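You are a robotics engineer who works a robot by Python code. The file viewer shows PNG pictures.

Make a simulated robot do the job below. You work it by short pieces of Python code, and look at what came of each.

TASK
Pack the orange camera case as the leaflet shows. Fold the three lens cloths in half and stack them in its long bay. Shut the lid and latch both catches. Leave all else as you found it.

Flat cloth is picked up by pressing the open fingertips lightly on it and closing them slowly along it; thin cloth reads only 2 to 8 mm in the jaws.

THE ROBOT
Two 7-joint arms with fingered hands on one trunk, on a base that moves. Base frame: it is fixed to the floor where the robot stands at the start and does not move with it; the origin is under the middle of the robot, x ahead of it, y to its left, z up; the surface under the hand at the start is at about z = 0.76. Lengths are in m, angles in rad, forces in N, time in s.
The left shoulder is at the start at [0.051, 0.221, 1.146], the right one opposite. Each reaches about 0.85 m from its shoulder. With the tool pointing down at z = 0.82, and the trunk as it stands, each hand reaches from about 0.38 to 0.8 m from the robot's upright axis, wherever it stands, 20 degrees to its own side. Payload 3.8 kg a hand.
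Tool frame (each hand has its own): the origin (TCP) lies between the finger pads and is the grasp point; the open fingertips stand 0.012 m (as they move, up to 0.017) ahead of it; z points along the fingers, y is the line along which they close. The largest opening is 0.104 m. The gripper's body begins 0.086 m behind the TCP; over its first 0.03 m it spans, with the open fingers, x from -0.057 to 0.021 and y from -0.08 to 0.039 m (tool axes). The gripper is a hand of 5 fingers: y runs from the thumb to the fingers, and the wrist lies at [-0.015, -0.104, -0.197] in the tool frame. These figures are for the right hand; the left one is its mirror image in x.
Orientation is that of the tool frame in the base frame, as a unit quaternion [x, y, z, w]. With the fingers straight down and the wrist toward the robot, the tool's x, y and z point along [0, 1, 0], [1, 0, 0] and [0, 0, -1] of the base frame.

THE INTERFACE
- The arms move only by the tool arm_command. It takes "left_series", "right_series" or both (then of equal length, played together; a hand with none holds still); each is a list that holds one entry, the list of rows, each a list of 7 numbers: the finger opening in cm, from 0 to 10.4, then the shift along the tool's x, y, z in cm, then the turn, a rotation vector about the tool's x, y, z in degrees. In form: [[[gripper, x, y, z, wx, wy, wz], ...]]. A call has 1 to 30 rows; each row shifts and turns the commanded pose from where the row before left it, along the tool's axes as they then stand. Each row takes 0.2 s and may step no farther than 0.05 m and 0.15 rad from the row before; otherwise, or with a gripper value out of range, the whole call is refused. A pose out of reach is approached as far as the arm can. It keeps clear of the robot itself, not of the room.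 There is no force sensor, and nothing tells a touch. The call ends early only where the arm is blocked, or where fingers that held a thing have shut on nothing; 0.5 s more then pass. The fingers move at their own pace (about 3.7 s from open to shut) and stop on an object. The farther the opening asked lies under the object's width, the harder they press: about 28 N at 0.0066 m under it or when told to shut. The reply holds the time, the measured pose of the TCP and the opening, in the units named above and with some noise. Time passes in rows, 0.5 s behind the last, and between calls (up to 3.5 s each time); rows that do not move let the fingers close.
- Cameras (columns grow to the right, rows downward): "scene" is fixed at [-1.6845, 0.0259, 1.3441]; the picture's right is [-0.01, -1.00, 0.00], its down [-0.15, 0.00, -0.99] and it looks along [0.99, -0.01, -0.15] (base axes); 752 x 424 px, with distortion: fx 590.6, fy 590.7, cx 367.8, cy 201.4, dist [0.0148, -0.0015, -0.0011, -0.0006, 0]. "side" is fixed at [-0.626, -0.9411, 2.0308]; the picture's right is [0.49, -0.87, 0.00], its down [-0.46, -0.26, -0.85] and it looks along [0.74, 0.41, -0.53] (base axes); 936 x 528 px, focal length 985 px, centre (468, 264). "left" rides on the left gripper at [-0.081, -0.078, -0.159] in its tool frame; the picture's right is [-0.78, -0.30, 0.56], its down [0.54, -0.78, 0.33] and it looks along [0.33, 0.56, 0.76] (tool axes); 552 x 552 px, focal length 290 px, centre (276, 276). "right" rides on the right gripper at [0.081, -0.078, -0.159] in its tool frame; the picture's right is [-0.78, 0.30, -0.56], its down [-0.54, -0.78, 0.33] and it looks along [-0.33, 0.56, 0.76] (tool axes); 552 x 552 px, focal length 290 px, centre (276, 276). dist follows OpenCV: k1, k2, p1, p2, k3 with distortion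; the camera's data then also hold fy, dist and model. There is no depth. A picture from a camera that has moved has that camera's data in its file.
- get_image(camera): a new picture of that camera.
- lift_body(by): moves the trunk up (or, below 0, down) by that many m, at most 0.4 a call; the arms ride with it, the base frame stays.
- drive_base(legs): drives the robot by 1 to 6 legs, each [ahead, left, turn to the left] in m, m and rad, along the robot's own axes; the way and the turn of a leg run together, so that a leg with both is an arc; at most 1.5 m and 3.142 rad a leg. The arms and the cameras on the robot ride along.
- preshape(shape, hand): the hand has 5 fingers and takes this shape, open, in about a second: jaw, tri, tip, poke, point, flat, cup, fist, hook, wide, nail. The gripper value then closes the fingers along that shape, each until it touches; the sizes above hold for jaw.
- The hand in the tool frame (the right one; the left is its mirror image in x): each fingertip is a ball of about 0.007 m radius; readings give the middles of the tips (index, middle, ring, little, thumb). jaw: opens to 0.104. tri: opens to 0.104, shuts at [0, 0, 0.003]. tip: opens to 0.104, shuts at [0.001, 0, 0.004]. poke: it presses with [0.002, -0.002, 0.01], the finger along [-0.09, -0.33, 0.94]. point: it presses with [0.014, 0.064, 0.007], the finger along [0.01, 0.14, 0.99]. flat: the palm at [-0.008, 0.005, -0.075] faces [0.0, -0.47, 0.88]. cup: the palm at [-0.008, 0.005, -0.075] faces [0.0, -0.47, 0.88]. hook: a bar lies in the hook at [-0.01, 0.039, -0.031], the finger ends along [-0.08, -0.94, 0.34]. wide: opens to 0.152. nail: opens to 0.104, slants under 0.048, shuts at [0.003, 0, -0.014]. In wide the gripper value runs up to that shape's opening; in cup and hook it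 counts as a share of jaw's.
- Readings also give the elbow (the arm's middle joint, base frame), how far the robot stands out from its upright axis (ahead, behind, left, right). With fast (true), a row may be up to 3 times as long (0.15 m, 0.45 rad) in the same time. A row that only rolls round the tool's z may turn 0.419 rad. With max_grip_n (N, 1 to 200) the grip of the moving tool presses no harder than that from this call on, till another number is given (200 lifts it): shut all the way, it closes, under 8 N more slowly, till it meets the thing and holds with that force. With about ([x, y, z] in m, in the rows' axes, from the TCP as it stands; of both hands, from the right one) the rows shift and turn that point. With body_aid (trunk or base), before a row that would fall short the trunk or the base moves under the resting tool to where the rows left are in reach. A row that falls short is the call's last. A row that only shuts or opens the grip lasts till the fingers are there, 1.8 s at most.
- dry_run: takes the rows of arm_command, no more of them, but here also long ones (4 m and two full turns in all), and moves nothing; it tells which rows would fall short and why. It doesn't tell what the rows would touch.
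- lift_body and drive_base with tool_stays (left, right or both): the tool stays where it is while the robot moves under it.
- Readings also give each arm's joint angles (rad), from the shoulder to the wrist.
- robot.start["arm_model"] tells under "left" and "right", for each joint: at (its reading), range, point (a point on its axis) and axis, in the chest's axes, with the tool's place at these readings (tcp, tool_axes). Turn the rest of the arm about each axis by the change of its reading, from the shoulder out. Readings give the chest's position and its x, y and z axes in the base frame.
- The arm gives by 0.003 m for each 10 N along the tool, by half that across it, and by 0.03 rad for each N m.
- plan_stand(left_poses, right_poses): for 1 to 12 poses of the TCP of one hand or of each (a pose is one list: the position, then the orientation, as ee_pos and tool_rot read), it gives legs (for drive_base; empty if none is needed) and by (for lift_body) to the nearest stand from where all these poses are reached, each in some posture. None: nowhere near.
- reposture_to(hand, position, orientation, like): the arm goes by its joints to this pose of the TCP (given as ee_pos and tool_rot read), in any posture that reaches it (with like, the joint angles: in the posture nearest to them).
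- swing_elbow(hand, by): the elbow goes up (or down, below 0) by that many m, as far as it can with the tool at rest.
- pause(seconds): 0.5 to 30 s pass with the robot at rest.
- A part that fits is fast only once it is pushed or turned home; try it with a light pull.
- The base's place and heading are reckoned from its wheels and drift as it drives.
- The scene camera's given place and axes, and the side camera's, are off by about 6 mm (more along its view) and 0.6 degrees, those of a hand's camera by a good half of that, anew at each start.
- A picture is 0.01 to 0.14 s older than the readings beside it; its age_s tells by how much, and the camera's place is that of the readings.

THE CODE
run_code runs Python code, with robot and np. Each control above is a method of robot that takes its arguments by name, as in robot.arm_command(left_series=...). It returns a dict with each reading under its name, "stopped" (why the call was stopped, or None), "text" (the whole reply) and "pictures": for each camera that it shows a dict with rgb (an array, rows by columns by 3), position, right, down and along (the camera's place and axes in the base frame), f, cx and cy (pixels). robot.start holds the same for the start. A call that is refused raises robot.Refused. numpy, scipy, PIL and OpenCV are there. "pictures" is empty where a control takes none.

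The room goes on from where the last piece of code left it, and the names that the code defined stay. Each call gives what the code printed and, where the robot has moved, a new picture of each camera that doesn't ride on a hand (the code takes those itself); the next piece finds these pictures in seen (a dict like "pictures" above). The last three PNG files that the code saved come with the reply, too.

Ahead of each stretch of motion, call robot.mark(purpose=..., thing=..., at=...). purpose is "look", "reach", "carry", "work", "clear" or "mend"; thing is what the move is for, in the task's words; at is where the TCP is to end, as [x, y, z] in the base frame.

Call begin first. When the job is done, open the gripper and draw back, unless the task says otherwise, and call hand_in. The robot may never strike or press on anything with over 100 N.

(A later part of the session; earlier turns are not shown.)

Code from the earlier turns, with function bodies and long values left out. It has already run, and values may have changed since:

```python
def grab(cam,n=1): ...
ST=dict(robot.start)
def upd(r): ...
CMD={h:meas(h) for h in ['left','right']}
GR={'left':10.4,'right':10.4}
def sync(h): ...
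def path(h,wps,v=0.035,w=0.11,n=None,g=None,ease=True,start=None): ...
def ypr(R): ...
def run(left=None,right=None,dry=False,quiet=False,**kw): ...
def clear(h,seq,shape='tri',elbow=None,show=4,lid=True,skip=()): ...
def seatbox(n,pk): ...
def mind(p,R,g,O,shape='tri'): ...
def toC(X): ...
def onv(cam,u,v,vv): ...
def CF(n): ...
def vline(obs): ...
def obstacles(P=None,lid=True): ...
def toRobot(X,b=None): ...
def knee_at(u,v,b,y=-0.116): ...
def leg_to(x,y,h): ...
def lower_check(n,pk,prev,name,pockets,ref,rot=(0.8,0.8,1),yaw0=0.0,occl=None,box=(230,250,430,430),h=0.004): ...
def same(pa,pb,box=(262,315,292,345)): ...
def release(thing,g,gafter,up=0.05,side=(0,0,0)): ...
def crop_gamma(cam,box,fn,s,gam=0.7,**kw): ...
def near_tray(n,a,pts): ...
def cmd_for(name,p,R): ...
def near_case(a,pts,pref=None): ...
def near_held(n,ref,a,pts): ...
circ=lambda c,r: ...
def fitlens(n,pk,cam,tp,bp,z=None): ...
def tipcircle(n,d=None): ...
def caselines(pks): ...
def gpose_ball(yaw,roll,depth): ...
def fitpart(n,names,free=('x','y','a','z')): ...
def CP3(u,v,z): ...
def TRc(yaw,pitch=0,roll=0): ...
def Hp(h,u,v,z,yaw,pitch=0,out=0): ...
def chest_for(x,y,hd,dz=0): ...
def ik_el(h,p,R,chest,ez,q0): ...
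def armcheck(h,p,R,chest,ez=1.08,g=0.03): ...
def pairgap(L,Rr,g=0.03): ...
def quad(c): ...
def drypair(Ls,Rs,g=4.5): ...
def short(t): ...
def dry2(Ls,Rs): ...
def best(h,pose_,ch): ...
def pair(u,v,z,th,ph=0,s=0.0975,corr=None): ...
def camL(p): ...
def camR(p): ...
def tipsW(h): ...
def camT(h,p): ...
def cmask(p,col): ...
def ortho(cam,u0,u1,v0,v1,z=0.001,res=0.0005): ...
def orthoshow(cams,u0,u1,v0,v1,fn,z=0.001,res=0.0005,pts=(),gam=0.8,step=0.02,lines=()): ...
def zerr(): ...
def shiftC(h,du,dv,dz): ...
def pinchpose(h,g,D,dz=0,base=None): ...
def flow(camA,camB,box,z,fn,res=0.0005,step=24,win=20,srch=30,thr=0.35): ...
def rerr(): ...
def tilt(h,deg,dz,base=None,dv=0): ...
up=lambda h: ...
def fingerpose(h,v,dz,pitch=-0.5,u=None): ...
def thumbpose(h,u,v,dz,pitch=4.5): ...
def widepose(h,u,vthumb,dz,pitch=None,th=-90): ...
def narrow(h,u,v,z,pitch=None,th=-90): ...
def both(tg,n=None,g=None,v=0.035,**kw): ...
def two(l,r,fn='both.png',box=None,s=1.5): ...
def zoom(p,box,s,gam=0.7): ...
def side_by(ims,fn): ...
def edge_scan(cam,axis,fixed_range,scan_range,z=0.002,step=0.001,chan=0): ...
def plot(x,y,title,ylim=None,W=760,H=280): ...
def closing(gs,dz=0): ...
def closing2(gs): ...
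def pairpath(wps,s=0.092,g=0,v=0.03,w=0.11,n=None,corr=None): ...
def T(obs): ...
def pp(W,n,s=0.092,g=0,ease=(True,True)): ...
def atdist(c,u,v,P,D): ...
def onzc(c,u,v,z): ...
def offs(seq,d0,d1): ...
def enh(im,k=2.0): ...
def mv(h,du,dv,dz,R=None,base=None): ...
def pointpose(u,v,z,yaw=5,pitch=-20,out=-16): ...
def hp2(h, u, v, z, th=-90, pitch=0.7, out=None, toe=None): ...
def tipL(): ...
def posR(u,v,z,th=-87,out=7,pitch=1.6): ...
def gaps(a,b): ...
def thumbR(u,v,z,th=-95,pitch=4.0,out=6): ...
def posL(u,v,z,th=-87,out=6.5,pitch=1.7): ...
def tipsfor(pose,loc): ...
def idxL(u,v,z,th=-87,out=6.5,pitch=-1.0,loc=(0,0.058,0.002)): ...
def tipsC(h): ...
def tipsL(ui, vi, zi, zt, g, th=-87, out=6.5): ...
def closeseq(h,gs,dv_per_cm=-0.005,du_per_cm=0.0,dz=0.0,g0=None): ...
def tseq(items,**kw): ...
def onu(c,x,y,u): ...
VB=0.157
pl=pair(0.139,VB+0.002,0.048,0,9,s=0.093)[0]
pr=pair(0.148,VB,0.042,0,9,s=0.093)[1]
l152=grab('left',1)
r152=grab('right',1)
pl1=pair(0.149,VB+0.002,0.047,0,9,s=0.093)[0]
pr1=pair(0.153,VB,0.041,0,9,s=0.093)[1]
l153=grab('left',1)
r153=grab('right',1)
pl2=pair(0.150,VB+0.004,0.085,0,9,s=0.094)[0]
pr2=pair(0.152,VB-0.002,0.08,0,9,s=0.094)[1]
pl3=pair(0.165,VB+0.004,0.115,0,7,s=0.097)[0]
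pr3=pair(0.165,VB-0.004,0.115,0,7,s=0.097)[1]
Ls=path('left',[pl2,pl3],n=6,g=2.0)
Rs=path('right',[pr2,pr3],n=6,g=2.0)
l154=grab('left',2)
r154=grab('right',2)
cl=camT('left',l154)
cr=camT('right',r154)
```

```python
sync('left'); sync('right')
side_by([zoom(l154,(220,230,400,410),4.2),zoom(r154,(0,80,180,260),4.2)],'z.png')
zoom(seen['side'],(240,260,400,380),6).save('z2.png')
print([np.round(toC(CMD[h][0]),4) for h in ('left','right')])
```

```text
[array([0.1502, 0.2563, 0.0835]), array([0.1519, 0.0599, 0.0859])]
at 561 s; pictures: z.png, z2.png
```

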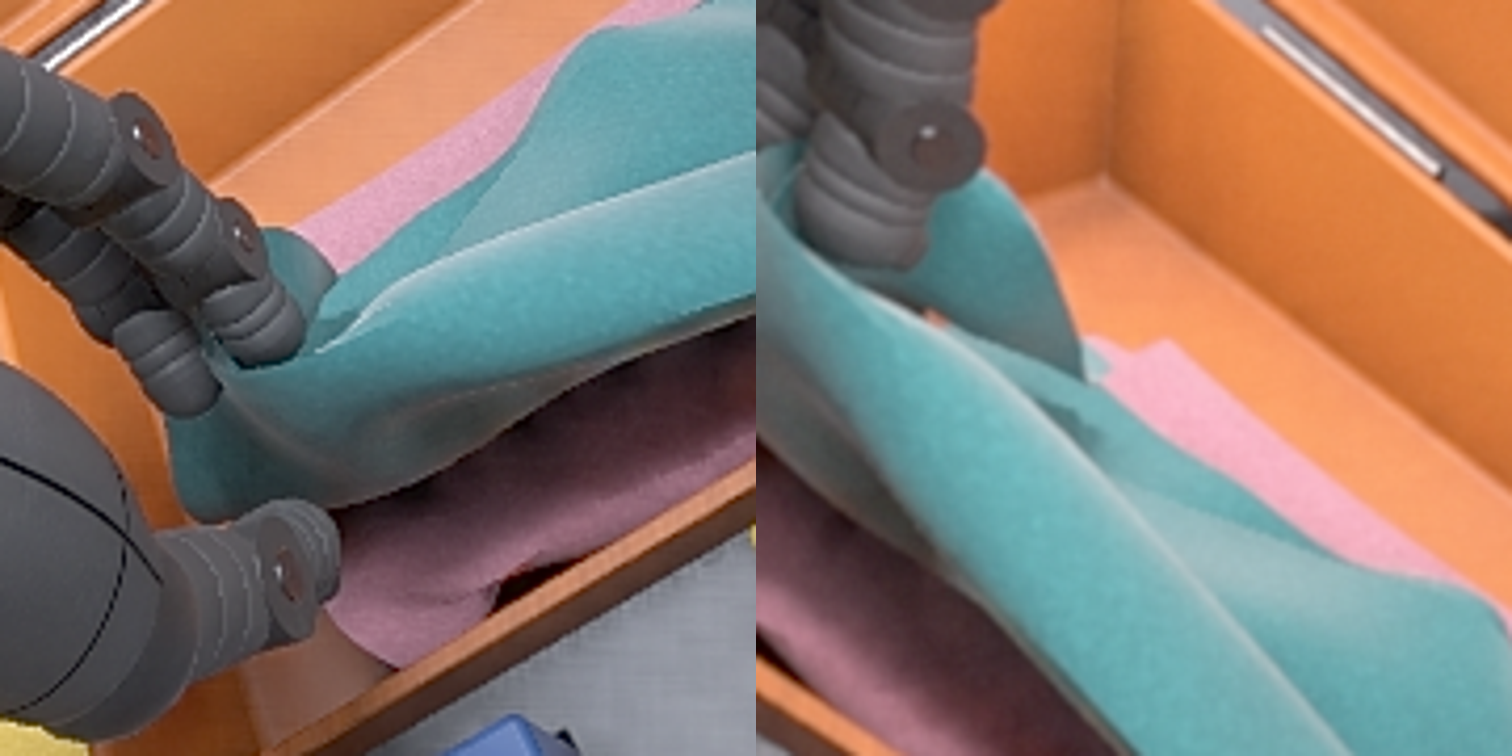

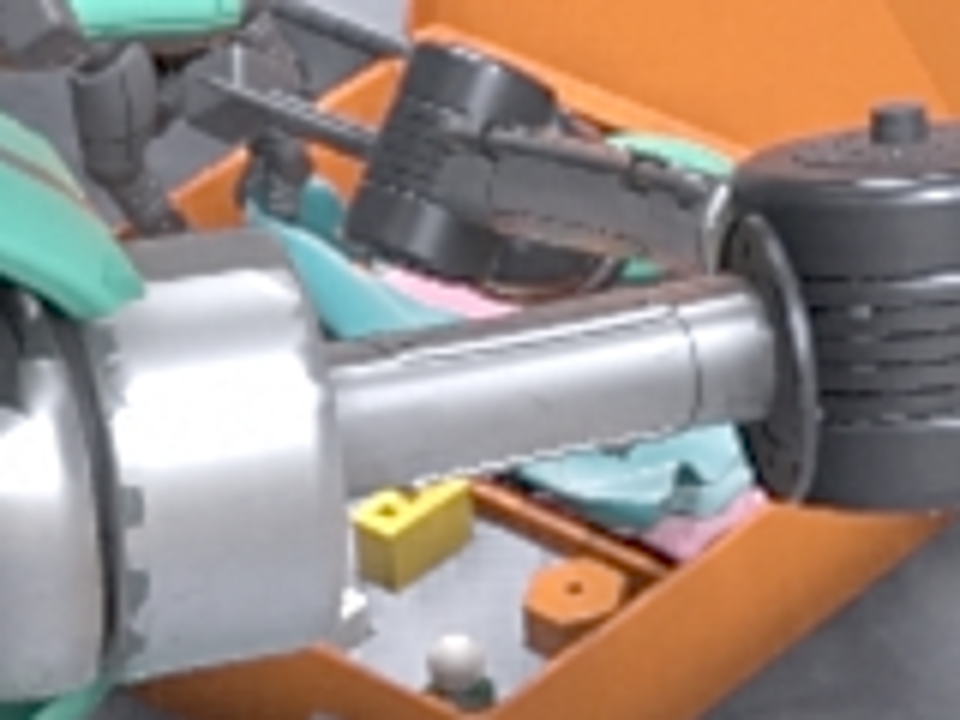

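```python
robot.mark(purpose='clear',thing='teal lens cloth',at=[float(x) for x in pair(0.135,VB-0.002,0.062,0,2,s=0.093)[0][0]])
pl=pair(0.132,VB-0.004,0.062,0,1,s=0.093)[0]
pr=pair(0.16,VB-0.02,0.12,0,5,s=0.097)[1]
Ls=path('left',[pl],n=5,g=2.0); Rs=path('right',[pr],n=5,g=2.0)
print(gaps(Ls,Rs)); clear('left',Ls,shape='tri')
d=dry2(Ls,Rs); print(d)
if 'every row' in d:
    r=run(left=Ls,right=Rs)
    r=robot.preshape(shape='point',hand='left'); upd(r); print(r['stopped'],ST['left_grip_width'],ST['left_fingertips'])
    l155=grab('left',1); r155=grab('right',1)
    two(l155,r155,'both.png')
    cl=camT('left',l155); cr=camT('right',r155)
    orthoshow([cl,cr],0.10,0.30,-0.01,0.32,'ortho.png',z=0.012,res=0.00045)
```

```text
[0.03, 0.035, 0.041, 0.047, 0.05]
clear: [('blue', np.float64(0.012), 'thumb', 4), ('div', np.float64(0.017), 'thumb', 4), ('wL', np.float64(0.038), 'finger', 0), ('bat1', np.float64(0.041), 'thumb', 4)]
every row is in reach
NOTE ["left joints allow a turn about the tool's z of: [5.585, -0.175]", "right joints allow a turn about the tool's z of: [1.92, -0.698]"]
left pos [0.7089 0.2942 0.8233] ypr [-11.7   1.   -7. ] err [ 0.5 -0.6 -0.4] [ 0.  -0.1 -0.2] grip 0.0184 q [ 0.87  1.87 -1.6   2.49  0.11 -0.75  1.81] elbow [0.5341, 0.5978, 1.223]
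right pos [0.714  0.0867 0.8822] ypr [2.1 5.  4.8] err [-0.8  0.4  0.5] [-0. -0. -0.] grip 0.0177 q [ 1.68  0.16 -1.9   1.8   0.73 -0.93  1.47] elbow [0.4299, -0.2139, 1.1749]
t 562.8 base [0.2694, 0.1623, -0.548] chest [0.2704, 0.1628, 1.1872] stopped None
None 0.0 [[-0.0149, 0.0638, -0.0013], [0.0088, -0.0068, -0.0546], [0.0252, -0.0106, -0.0568], [0.0373, -0.0109, -0.0614], [-0.019, 0.0332, -0.0273]]
at 565 s; pictures: scene, side, both.png, ortho.png
```

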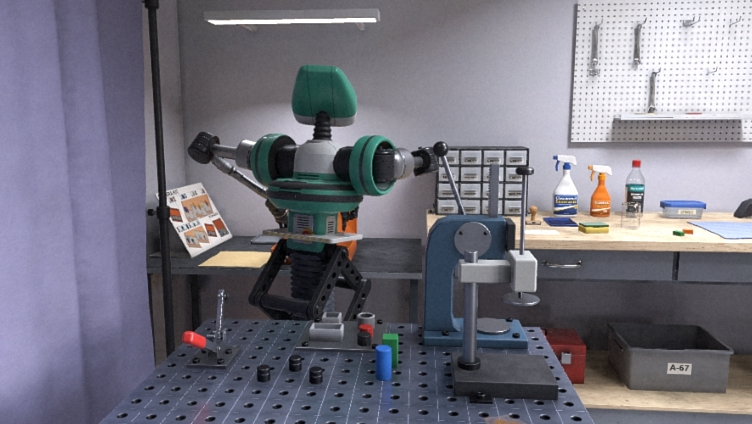

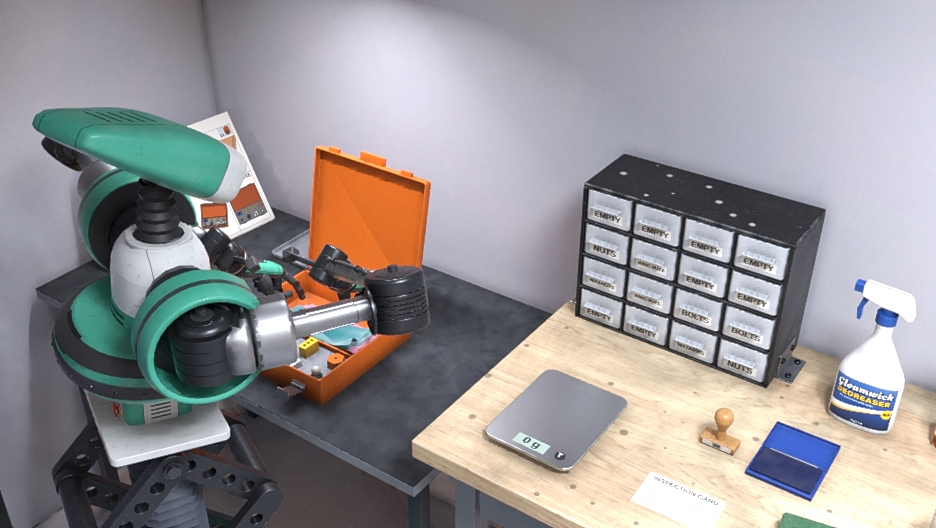

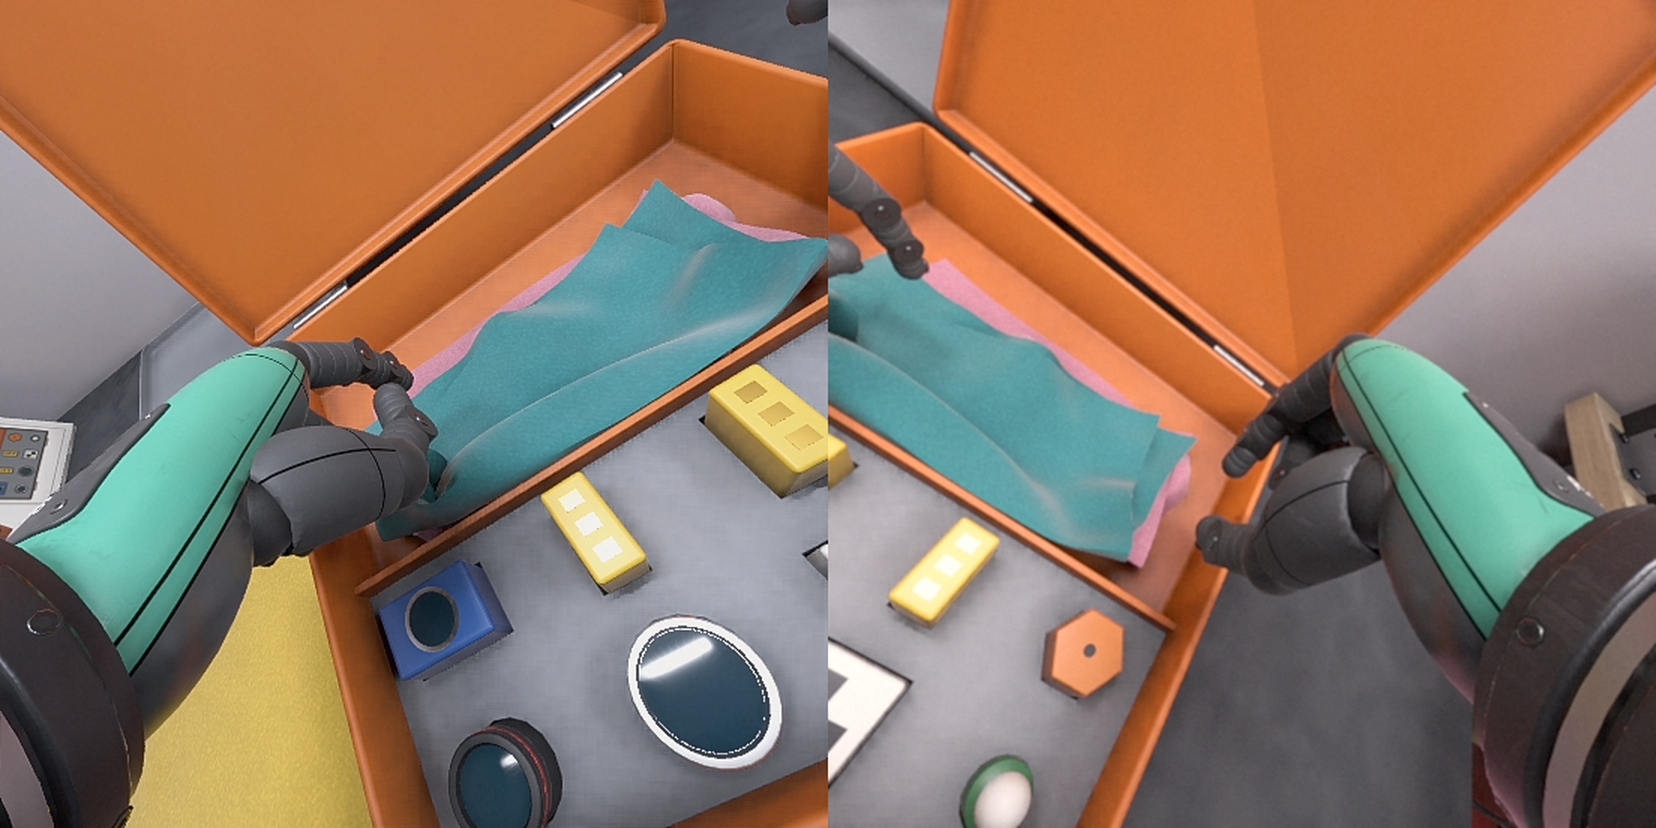

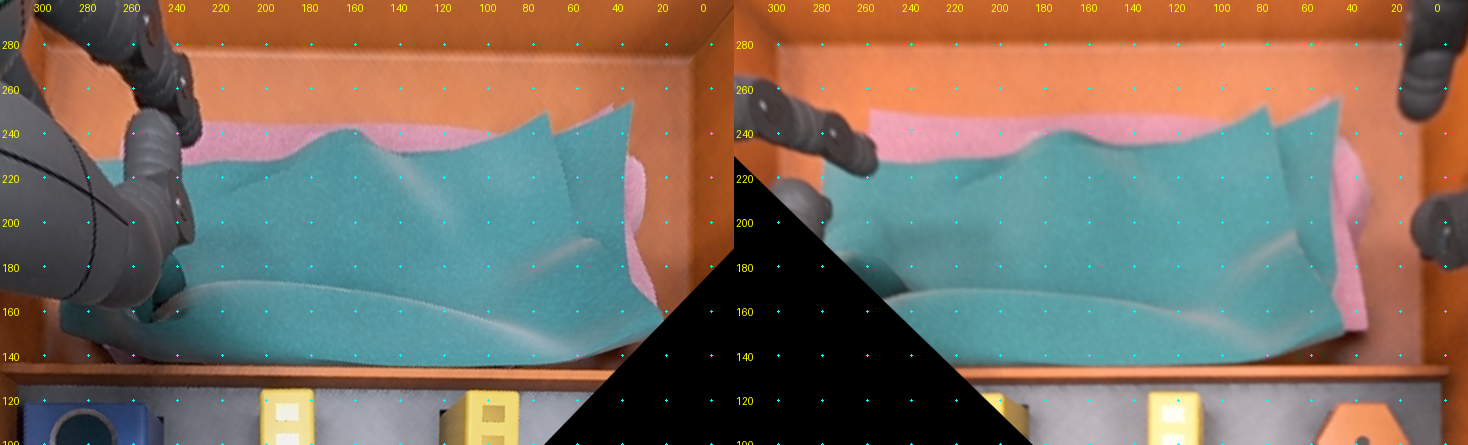

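```python
GR['left']=0.0
p=pointpose(0.235,0.262,0.10,yaw=0,pitch=-15,out=-12)
print(np.round(toC(p[0]),3),np.round(ypr(p[1]),1),np.round(ypr(CMD['left'][1]),1))
Ls=path('left',[p],n=6,g=0)
Rs=path('right',[pair(0.175,VB+0.005,0.16,0,3,s=0.097)[1]],n=6,g=2.0)
print(gaps(Ls,Rs)); clear('left',Ls,shape='point')
d=dry2(Ls,Rs); print(d)
```

```text
[0.176 0.275 0.119] [ -5.9 -15.   12. ] [-11.9   1.   -6.9]
[0.042, 0.03, 0.022, 0.021, 0.024, 0.027]
clear: [('wL', np.float64(0.016), 'finger', 0), ('div', np.float64(0.024), 'thumb', 0), ('blue', np.float64(0.027), 'thumb', 0), ('bat1', np.float64(0.049), 'thumb', 0)]
every row is in reach
at 565 s; pictures: scene, side
```

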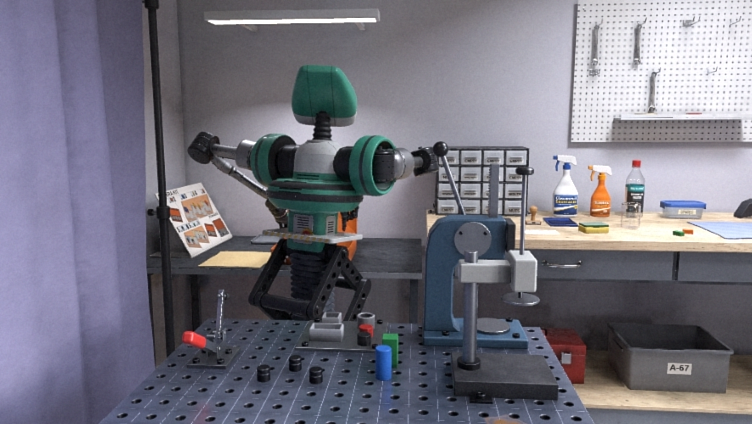

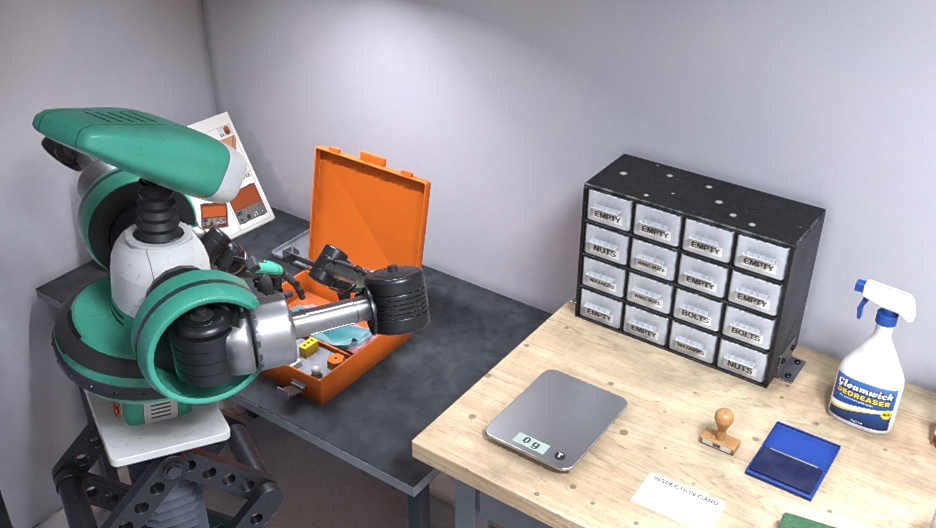

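```python
robot.mark(purpose='look',thing='teal lens cloth',at=[float(x) for x in p[0]])
Rs=path('right',[pair(0.155,VB+0.0,0.16,0,-3,s=0.097)[1]],n=6,g=2.0)
print(gaps(Ls,Rs))
r=run(left=Ls,right=Rs)
l156=grab('left',2); r156=grab('right',2)
two(l156,r156,'both.png')
cl=camT('left',l156); cr=camT('right',r156)
orthoshow([cl,cr],0.10,0.30,-0.01,0.32,'ortho.png',z=0.014,res=0.00045)
```

```text
[0.043, 0.033, 0.028, 0.028, 0.033, 0.036]
NOTE ["left joints allow a turn about the tool's z of: [3.84, -0.873]", "right joints allow a turn about the tool's z of: [1.396, -2.094]"]
left pos [0.7541 0.3182 0.8772] ypr [ -5.7 -15.1  11.7] err [-0.5 -0.9 -0.2] [ 0.2 -0.3 -0.2] grip 0.0959 q [ 0.94  1.7  -1.18  2.34  0.95 -1.28  1.17] elbow [0.5711, 0.582, 1.1979]
right pos [0.7123 0.1067 0.9223] ypr [ 2.  -2.6  6. ] err [-0.   0.   0.6] [-0.4  0.1  0.1] grip 0.0177 q [ 1.74  0.1  -1.8   1.73  1.05 -1.    1.3 ] elbow [0.44, -0.1989, 1.1968]
t 566.9 base [0.2694, 0.1623, -0.548] chest [0.2705, 0.1626, 1.1872] stopped None
at 567 s; pictures: scene, side, both.png, ortho.png
```

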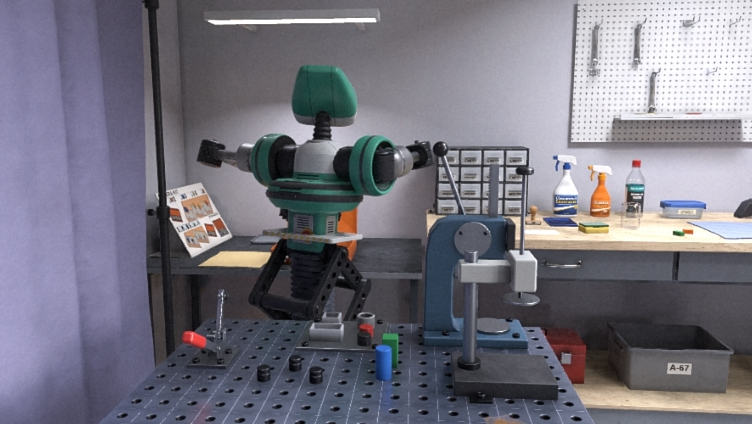

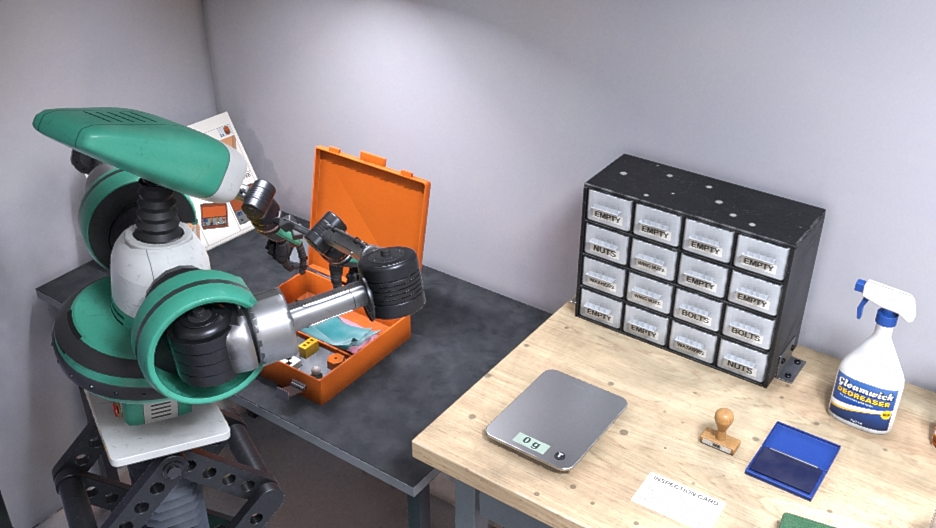

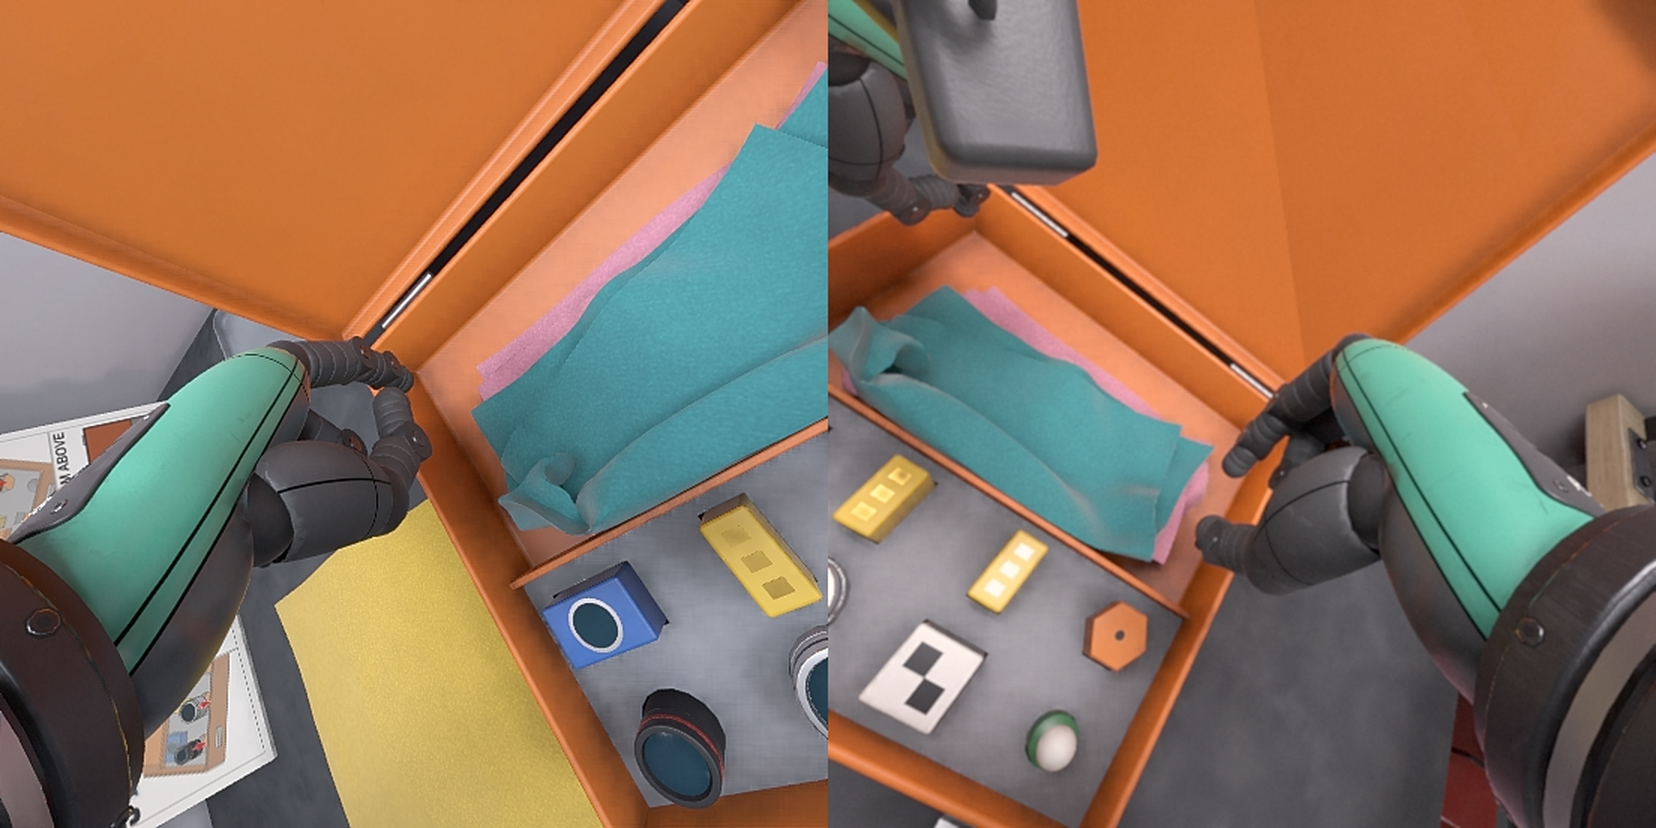

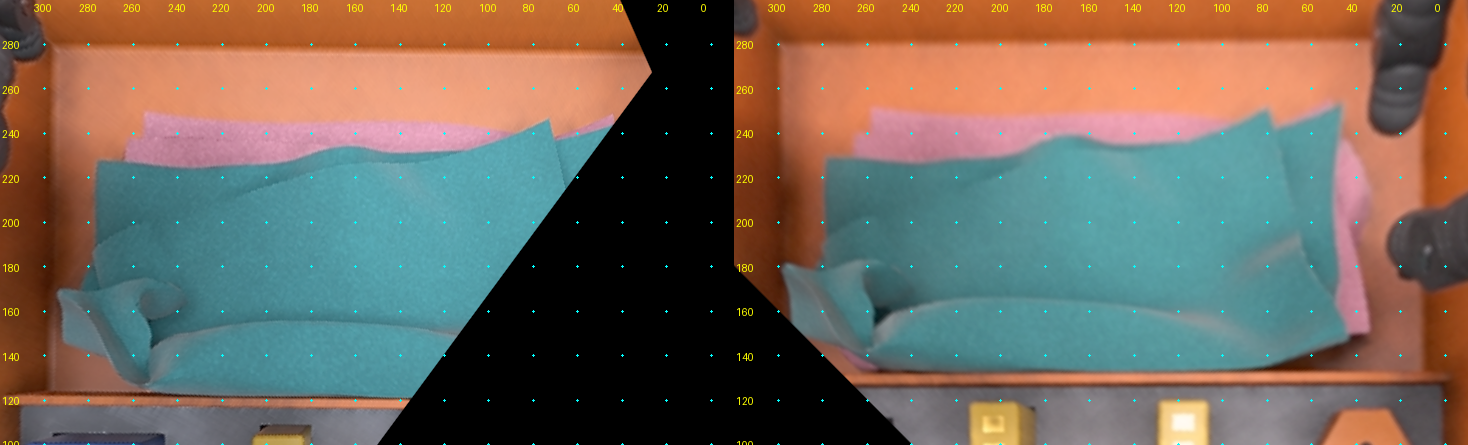

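```python
l157=grab('left',4); r157=grab('right',4)
side_by([zoom(l157,(300,220,450,370),5,0.8),zoom(r157,(0,170,150,320),5,0.8)],'z.png')
import cv2
from PIL import Image
def hienh(p,box,s):
    im=np.array(p['rgb'])[box[1]:box[3],box[0]:box[2]].astype(np.float32)
    g=im[...,1]
    g=cv2.resize(g,None,fx=s,fy=s,interpolation=cv2.INTER_CUBIC)
    b=cv2.GaussianBlur(g,(0,0),s*6)
    o=np.clip(128+(g-b)*6,0,255).astype(np.uint8)
    return Image.fromarray(o).convert('RGB')
side_by([hienh(l157,(300,220,450,370),5),hienh(r157,(0,170,150,320),5)],'z2.png')
```

```text
at 567 s; pictures: z.png, z2.png
```

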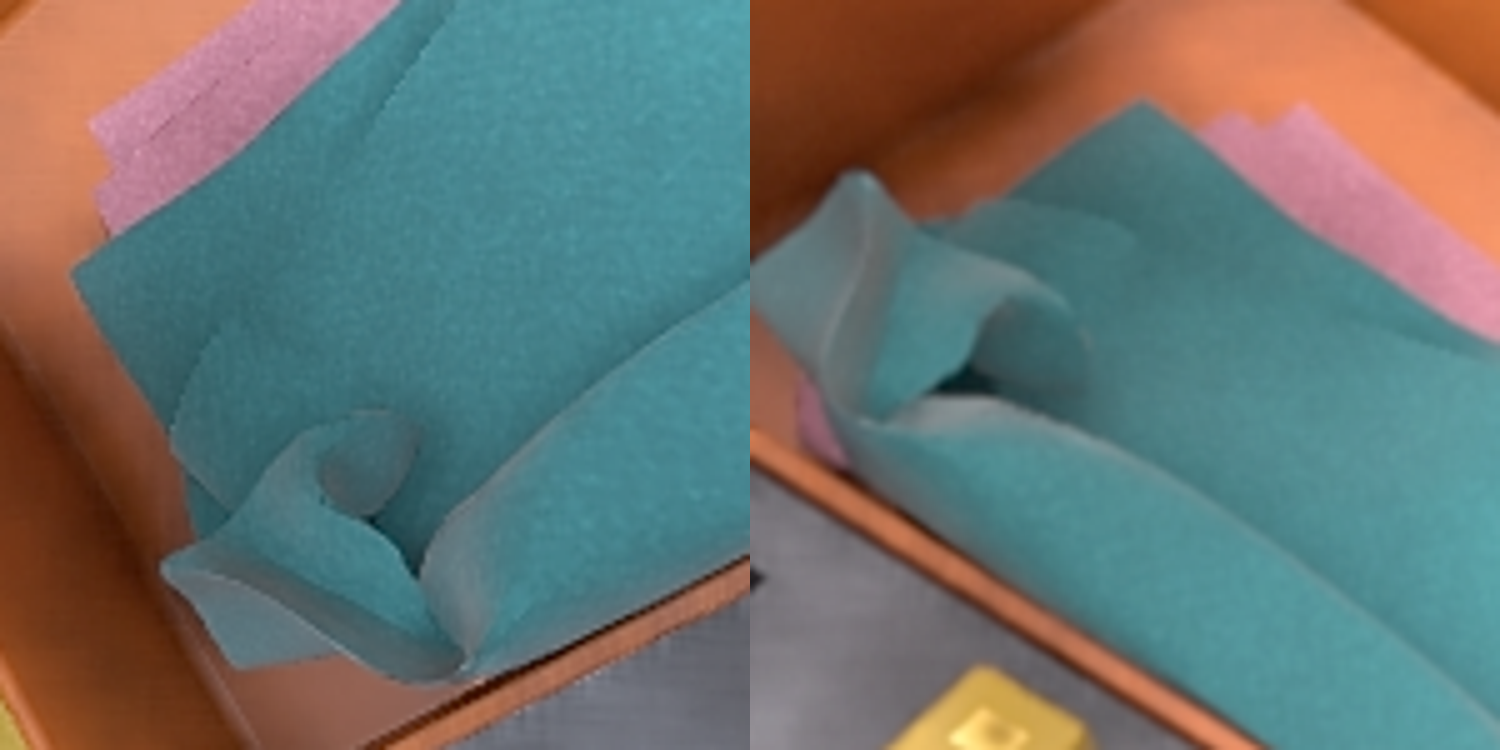

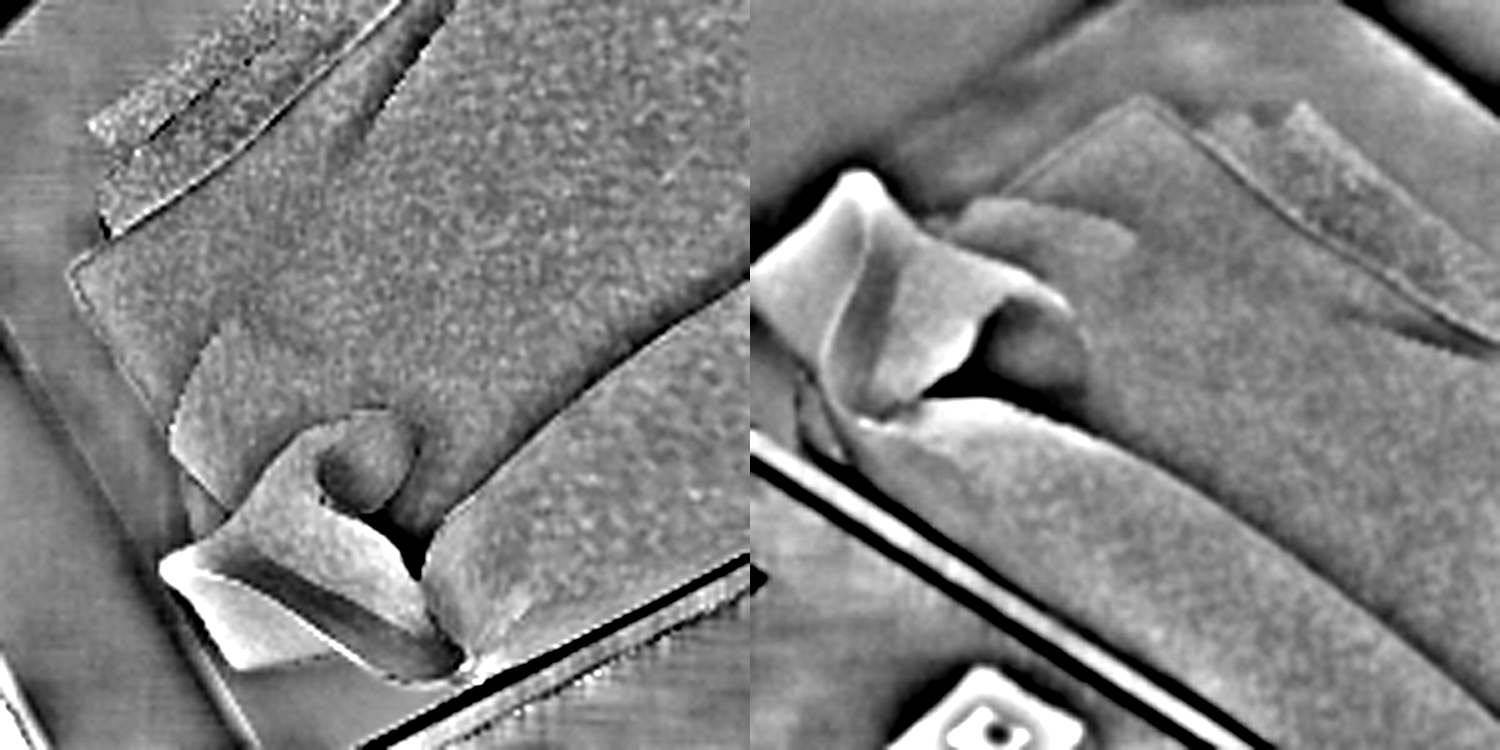

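```python
print(tipsC('left'))
W=[pointpose(0.205,0.257,0.06,yaw=3,pitch=-20,out=-15),pointpose(0.193,0.255,0.035,yaw=5,pitch=-20,out=-16),pointpose(0.191,0.255,0.0185,yaw=5,pitch=-20,out=-16)]
Ls=path('left',W,n=9,g=0)
Rs=[(CMD['right'][0],CMD['right'][1],2.0)]*9
print(gaps(Ls,Rs)); clear('left',Ls,shape='point')
L2=path('left',[pointpose(0.232,0.258,0.0175,yaw=5,pitch=-20,out=-16)],n=8,g=0,start=W[-1])
clear('left',L2,shape='point')
print(run(left=Ls+L2,dry=True))
```

```text
(array([0.2349, 0.2607, 0.0994]), array([0.2113, 0.2524, 0.133 ]))
[0.036, 0.039, 0.044, 0.042, 0.041, 0.037, 0.035, 0.035, 0.036]
clear: [('wL', np.float64(-0.003), 'finger', 8), ('div', np.float64(-0.001), 'thumb', 8), ('blue', np.float64(0.014), 'thumb', 8), ('bat1', np.float64(0.051), 'thumb', 8)]
clear: [('wL', np.float64(-0.004), 'finger', 7), ('div', np.float64(0.001), 'thumb', 0), ('blue', np.float64(0.017), 'thumb', 0), ('bat1', np.float64(0.052), 'thumb', 0)]
DRY 17 rows: every row is in reach
True
at 567 s; pictures: scene, side
```

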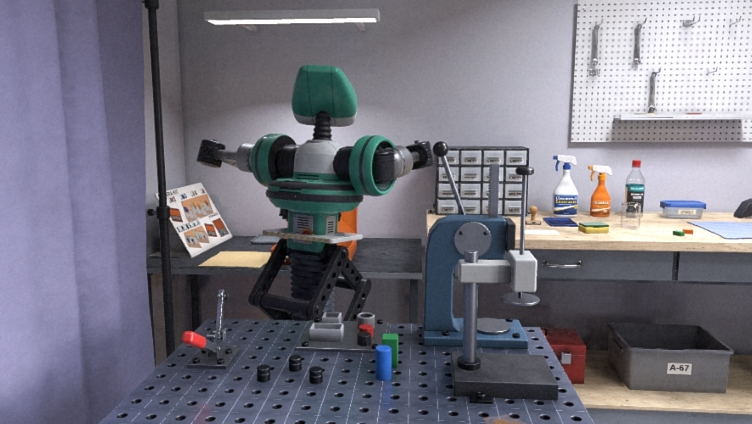

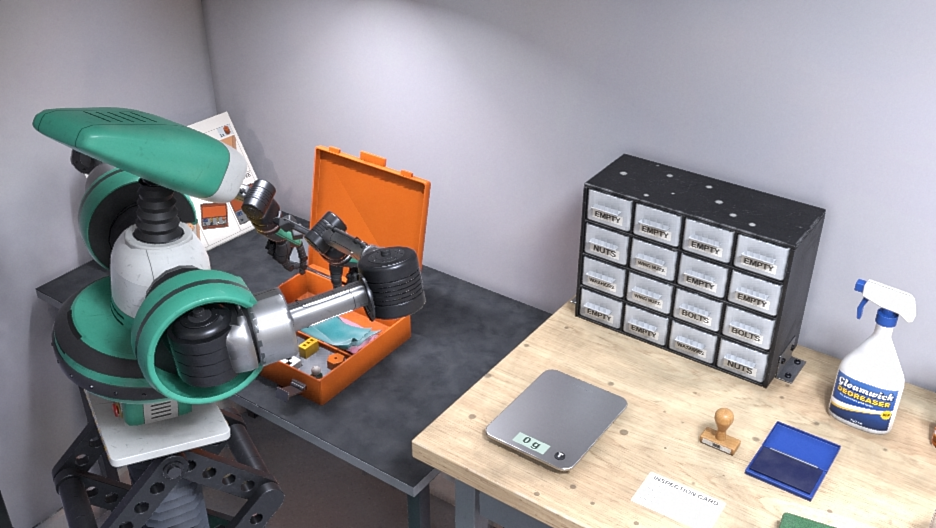

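```python
PTS={'littlePIP':(0.047,0.012,-0.032),'ringPIP':(0.03,0.018,-0.024),'midPIP':(0.012,0.02,-0.022),'thumbtip':(-0.019,0.033,-0.027),'thumbIP':(-0.018,0.0,-0.03),'thumbMCP':(-0.012,-0.03,-0.055),'edge':(0.05,0.02,-0.07)}
for (u,v,z,yaw,pit,out) in [(0.191,0.255,0.0185,5,-20,-16),(0.191,0.250,0.0185,5,-22,-20),(0.191,0.250,0.0185,12,-22,-18),(0.191,0.250,0.0185,-5,-22,-18)]:
    p,R=pointpose(u,v,z,yaw=yaw,pitch=pit,out=out)
    print((yaw,pit,out),{k:np.round(toC(p+R@np.array(x)),3).tolist() for k,x in PTS.items()})
```

```text
(5, -20, -16) {'littlePIP': [0.156, 0.302, 0.081], 'ringPIP': [0.158, 0.288, 0.067], 'midPIP': [0.159, 0.271, 0.06], 'thumbtip': [0.173, 0.241, 0.052], 'thumbIP': [0.143, 0.238, 0.066], 'thumbMCP': [0.124, 0.235, 0.1], 'edge': [0.177, 0.296, 0.113]}
(5, -22, -20) {'littlePIP': [0.159, 0.293, 0.085], 'ringPIP': [0.161, 0.28, 0.07], 'midPIP': [0.161, 0.264, 0.062], 'thumbtip': [0.174, 0.234, 0.052], 'thumbIP': [0.145, 0.232, 0.067], 'thumbMCP': [0.127, 0.227, 0.102], 'edge': [0.181, 0.285, 0.116]}
(12, -22, -18) {'littlePIP': [0.153, 0.291, 0.083], 'ringPIP': [0.157, 0.278, 0.069], 'midPIP': [0.16, 0.261, 0.061], 'thumbtip': [0.176, 0.233, 0.052], 'thumbIP': [0.147, 0.227, 0.067], 'thumbMCP': [0.13, 0.221, 0.102], 'edge': [0.176, 0.287, 0.115]}
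(-5, -22, -18) {'littlePIP': [0.167, 0.3, 0.083], 'ringPIP': [0.167, 0.286, 0.069], 'midPIP': [0.164, 0.27, 0.061], 'thumbtip': [0.172, 0.238, 0.052], 'thumbIP': [0.142, 0.241, 0.067], 'thumbMCP': [0.124, 0.24, 0.102], 'edge': [0.187, 0.289, 0.115]}
at 567 s; pictures: none, as the robot has not moved
```

```python
def pf(u,v,z): return pointpose(u,v,z,yaw=8,pitch=-21,out=-18)
robot.mark(purpose='work',thing='teal lens cloth',at=[float(x) for x in pf(0.232,0.257,0.0175)[0]])
W=[pointpose(0.205,0.256,0.06,yaw=5,pitch=-20,out=-16),pf(0.194,0.254,0.035),pf(0.191,0.254,0.019)]
Ls=path('left',W,n=9,g=0)
r=run(left=Ls)
print(tipsC('left'),zerr())
l158=grab('left',2); r158=grab('right',2)
side_by([zoom(l158,(220,180,400,360),4.2,0.8),zoom(r158,(0,130,180,310),4.2,0.8)],'z.png')
```

```text
NOTE ["left joints allow a turn about the tool's z of: [4.014, -1.222]"]
left pos [0.7108 0.3071 0.8037] ypr [  2.4 -21.2  18.3] err [ 0.1 -0.1 -0.1] [ 0.3  0.2 -0.2] grip 0.0959 q [ 0.82  1.46 -1.25  2.26  0.83 -1.45  1.36] elbow [0.6072, 0.5529, 1.145]
t 569.0 base [0.2694, 0.1623, -0.548] chest [0.2704, 0.1627, 1.1872] stopped None
(array([0.1913, 0.2537, 0.0182]), array([0.1727, 0.2398, 0.053 ])) {'left': np.float64(-0.1), 'right': np.float64(0.4)}
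at 569 s; pictures: scene, side, z.png
```

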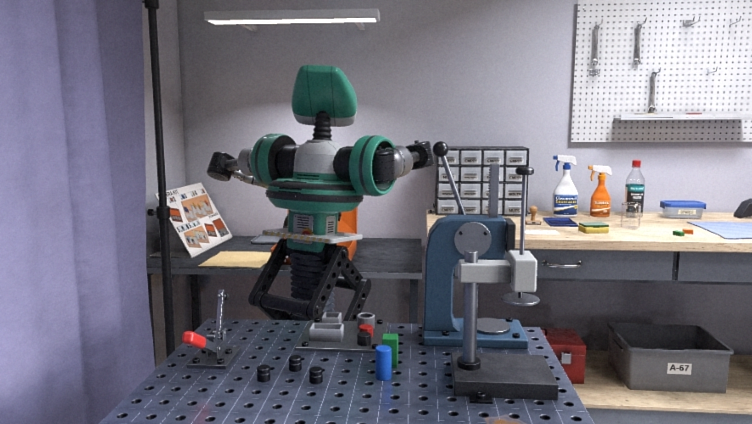

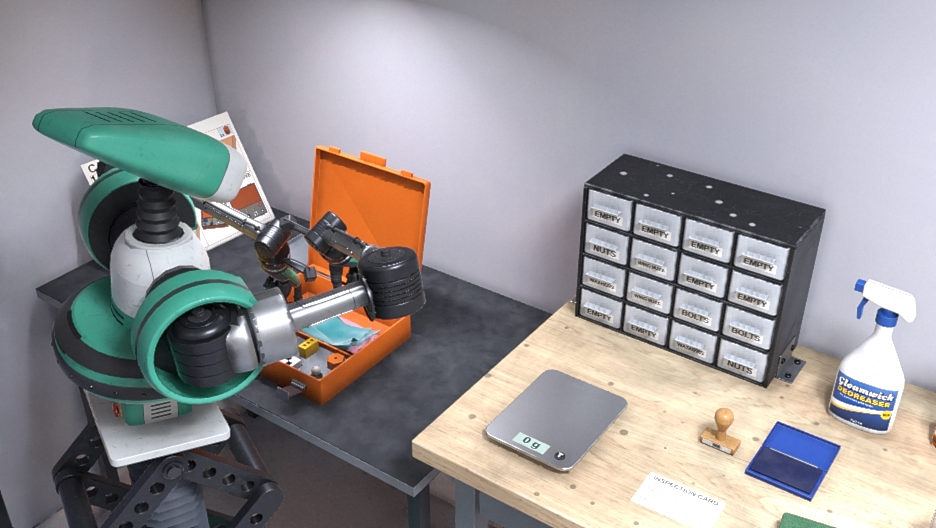

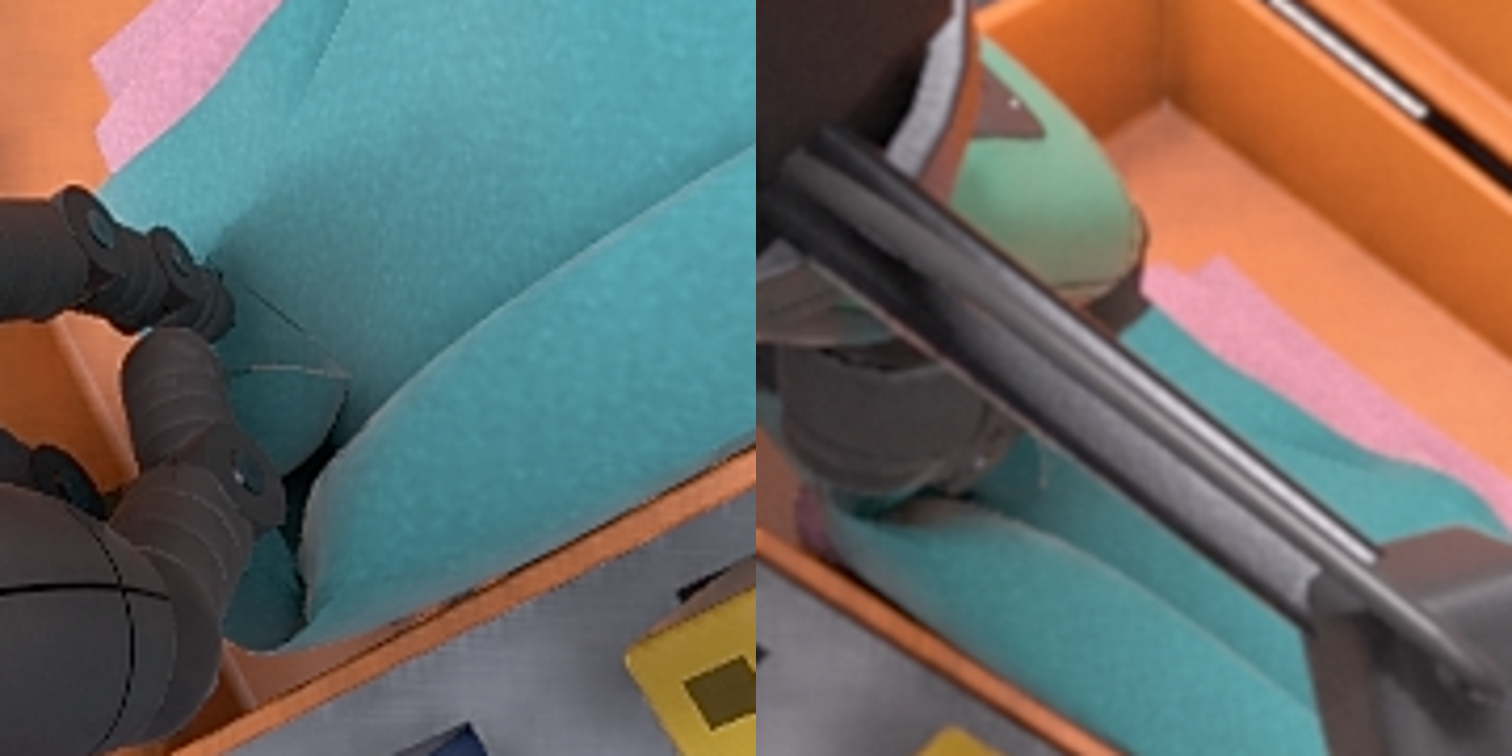

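```python
a=pf(0.191,0.254,0.0165)
Ls=path('left',[a],n=1,g=0)+path('left',[pf(0.205,0.252,0.0162)],n=4,g=0,start=a)
r=run(left=Ls)
print(tipsC('left'),zerr())
l159=grab('left',2)
cl=camT('left',l159)
side_by([zoom(l158,(220,120,460,360),3.1,0.8),zoom(l159,(220,120,460,360),3.1,0.8)],'z.png')
orthoshow([camT('left',l158),cl],0.10,0.30,-0.01,0.32,'ortho.png',z=0.012,res=0.00045)
```

```text
NOTE ["left joints allow a turn about the tool's z of: [4.014, -1.222]"]
left pos [0.7241 0.3039 0.8014] ypr [  2.5 -21.2  18.2] err [-0.4  0.2  0.4] [ 0.3  0.  -0.3] grip 0.0 q [ 0.83  1.44 -1.24  2.21  0.83 -1.45  1.33] elbow [0.6111, 0.549, 1.14]
t 570.4 base [0.2694, 0.1623, -0.548] chest [0.2702, 0.1627, 1.1872] stopped None
(array([0.2049, 0.252 , 0.016 ]), array([0.1863, 0.2381, 0.0508])) {'left': np.float64(0.4), 'right': np.float64(0.5)}
at 570 s; pictures: scene, side, z.png, ortho.png
```

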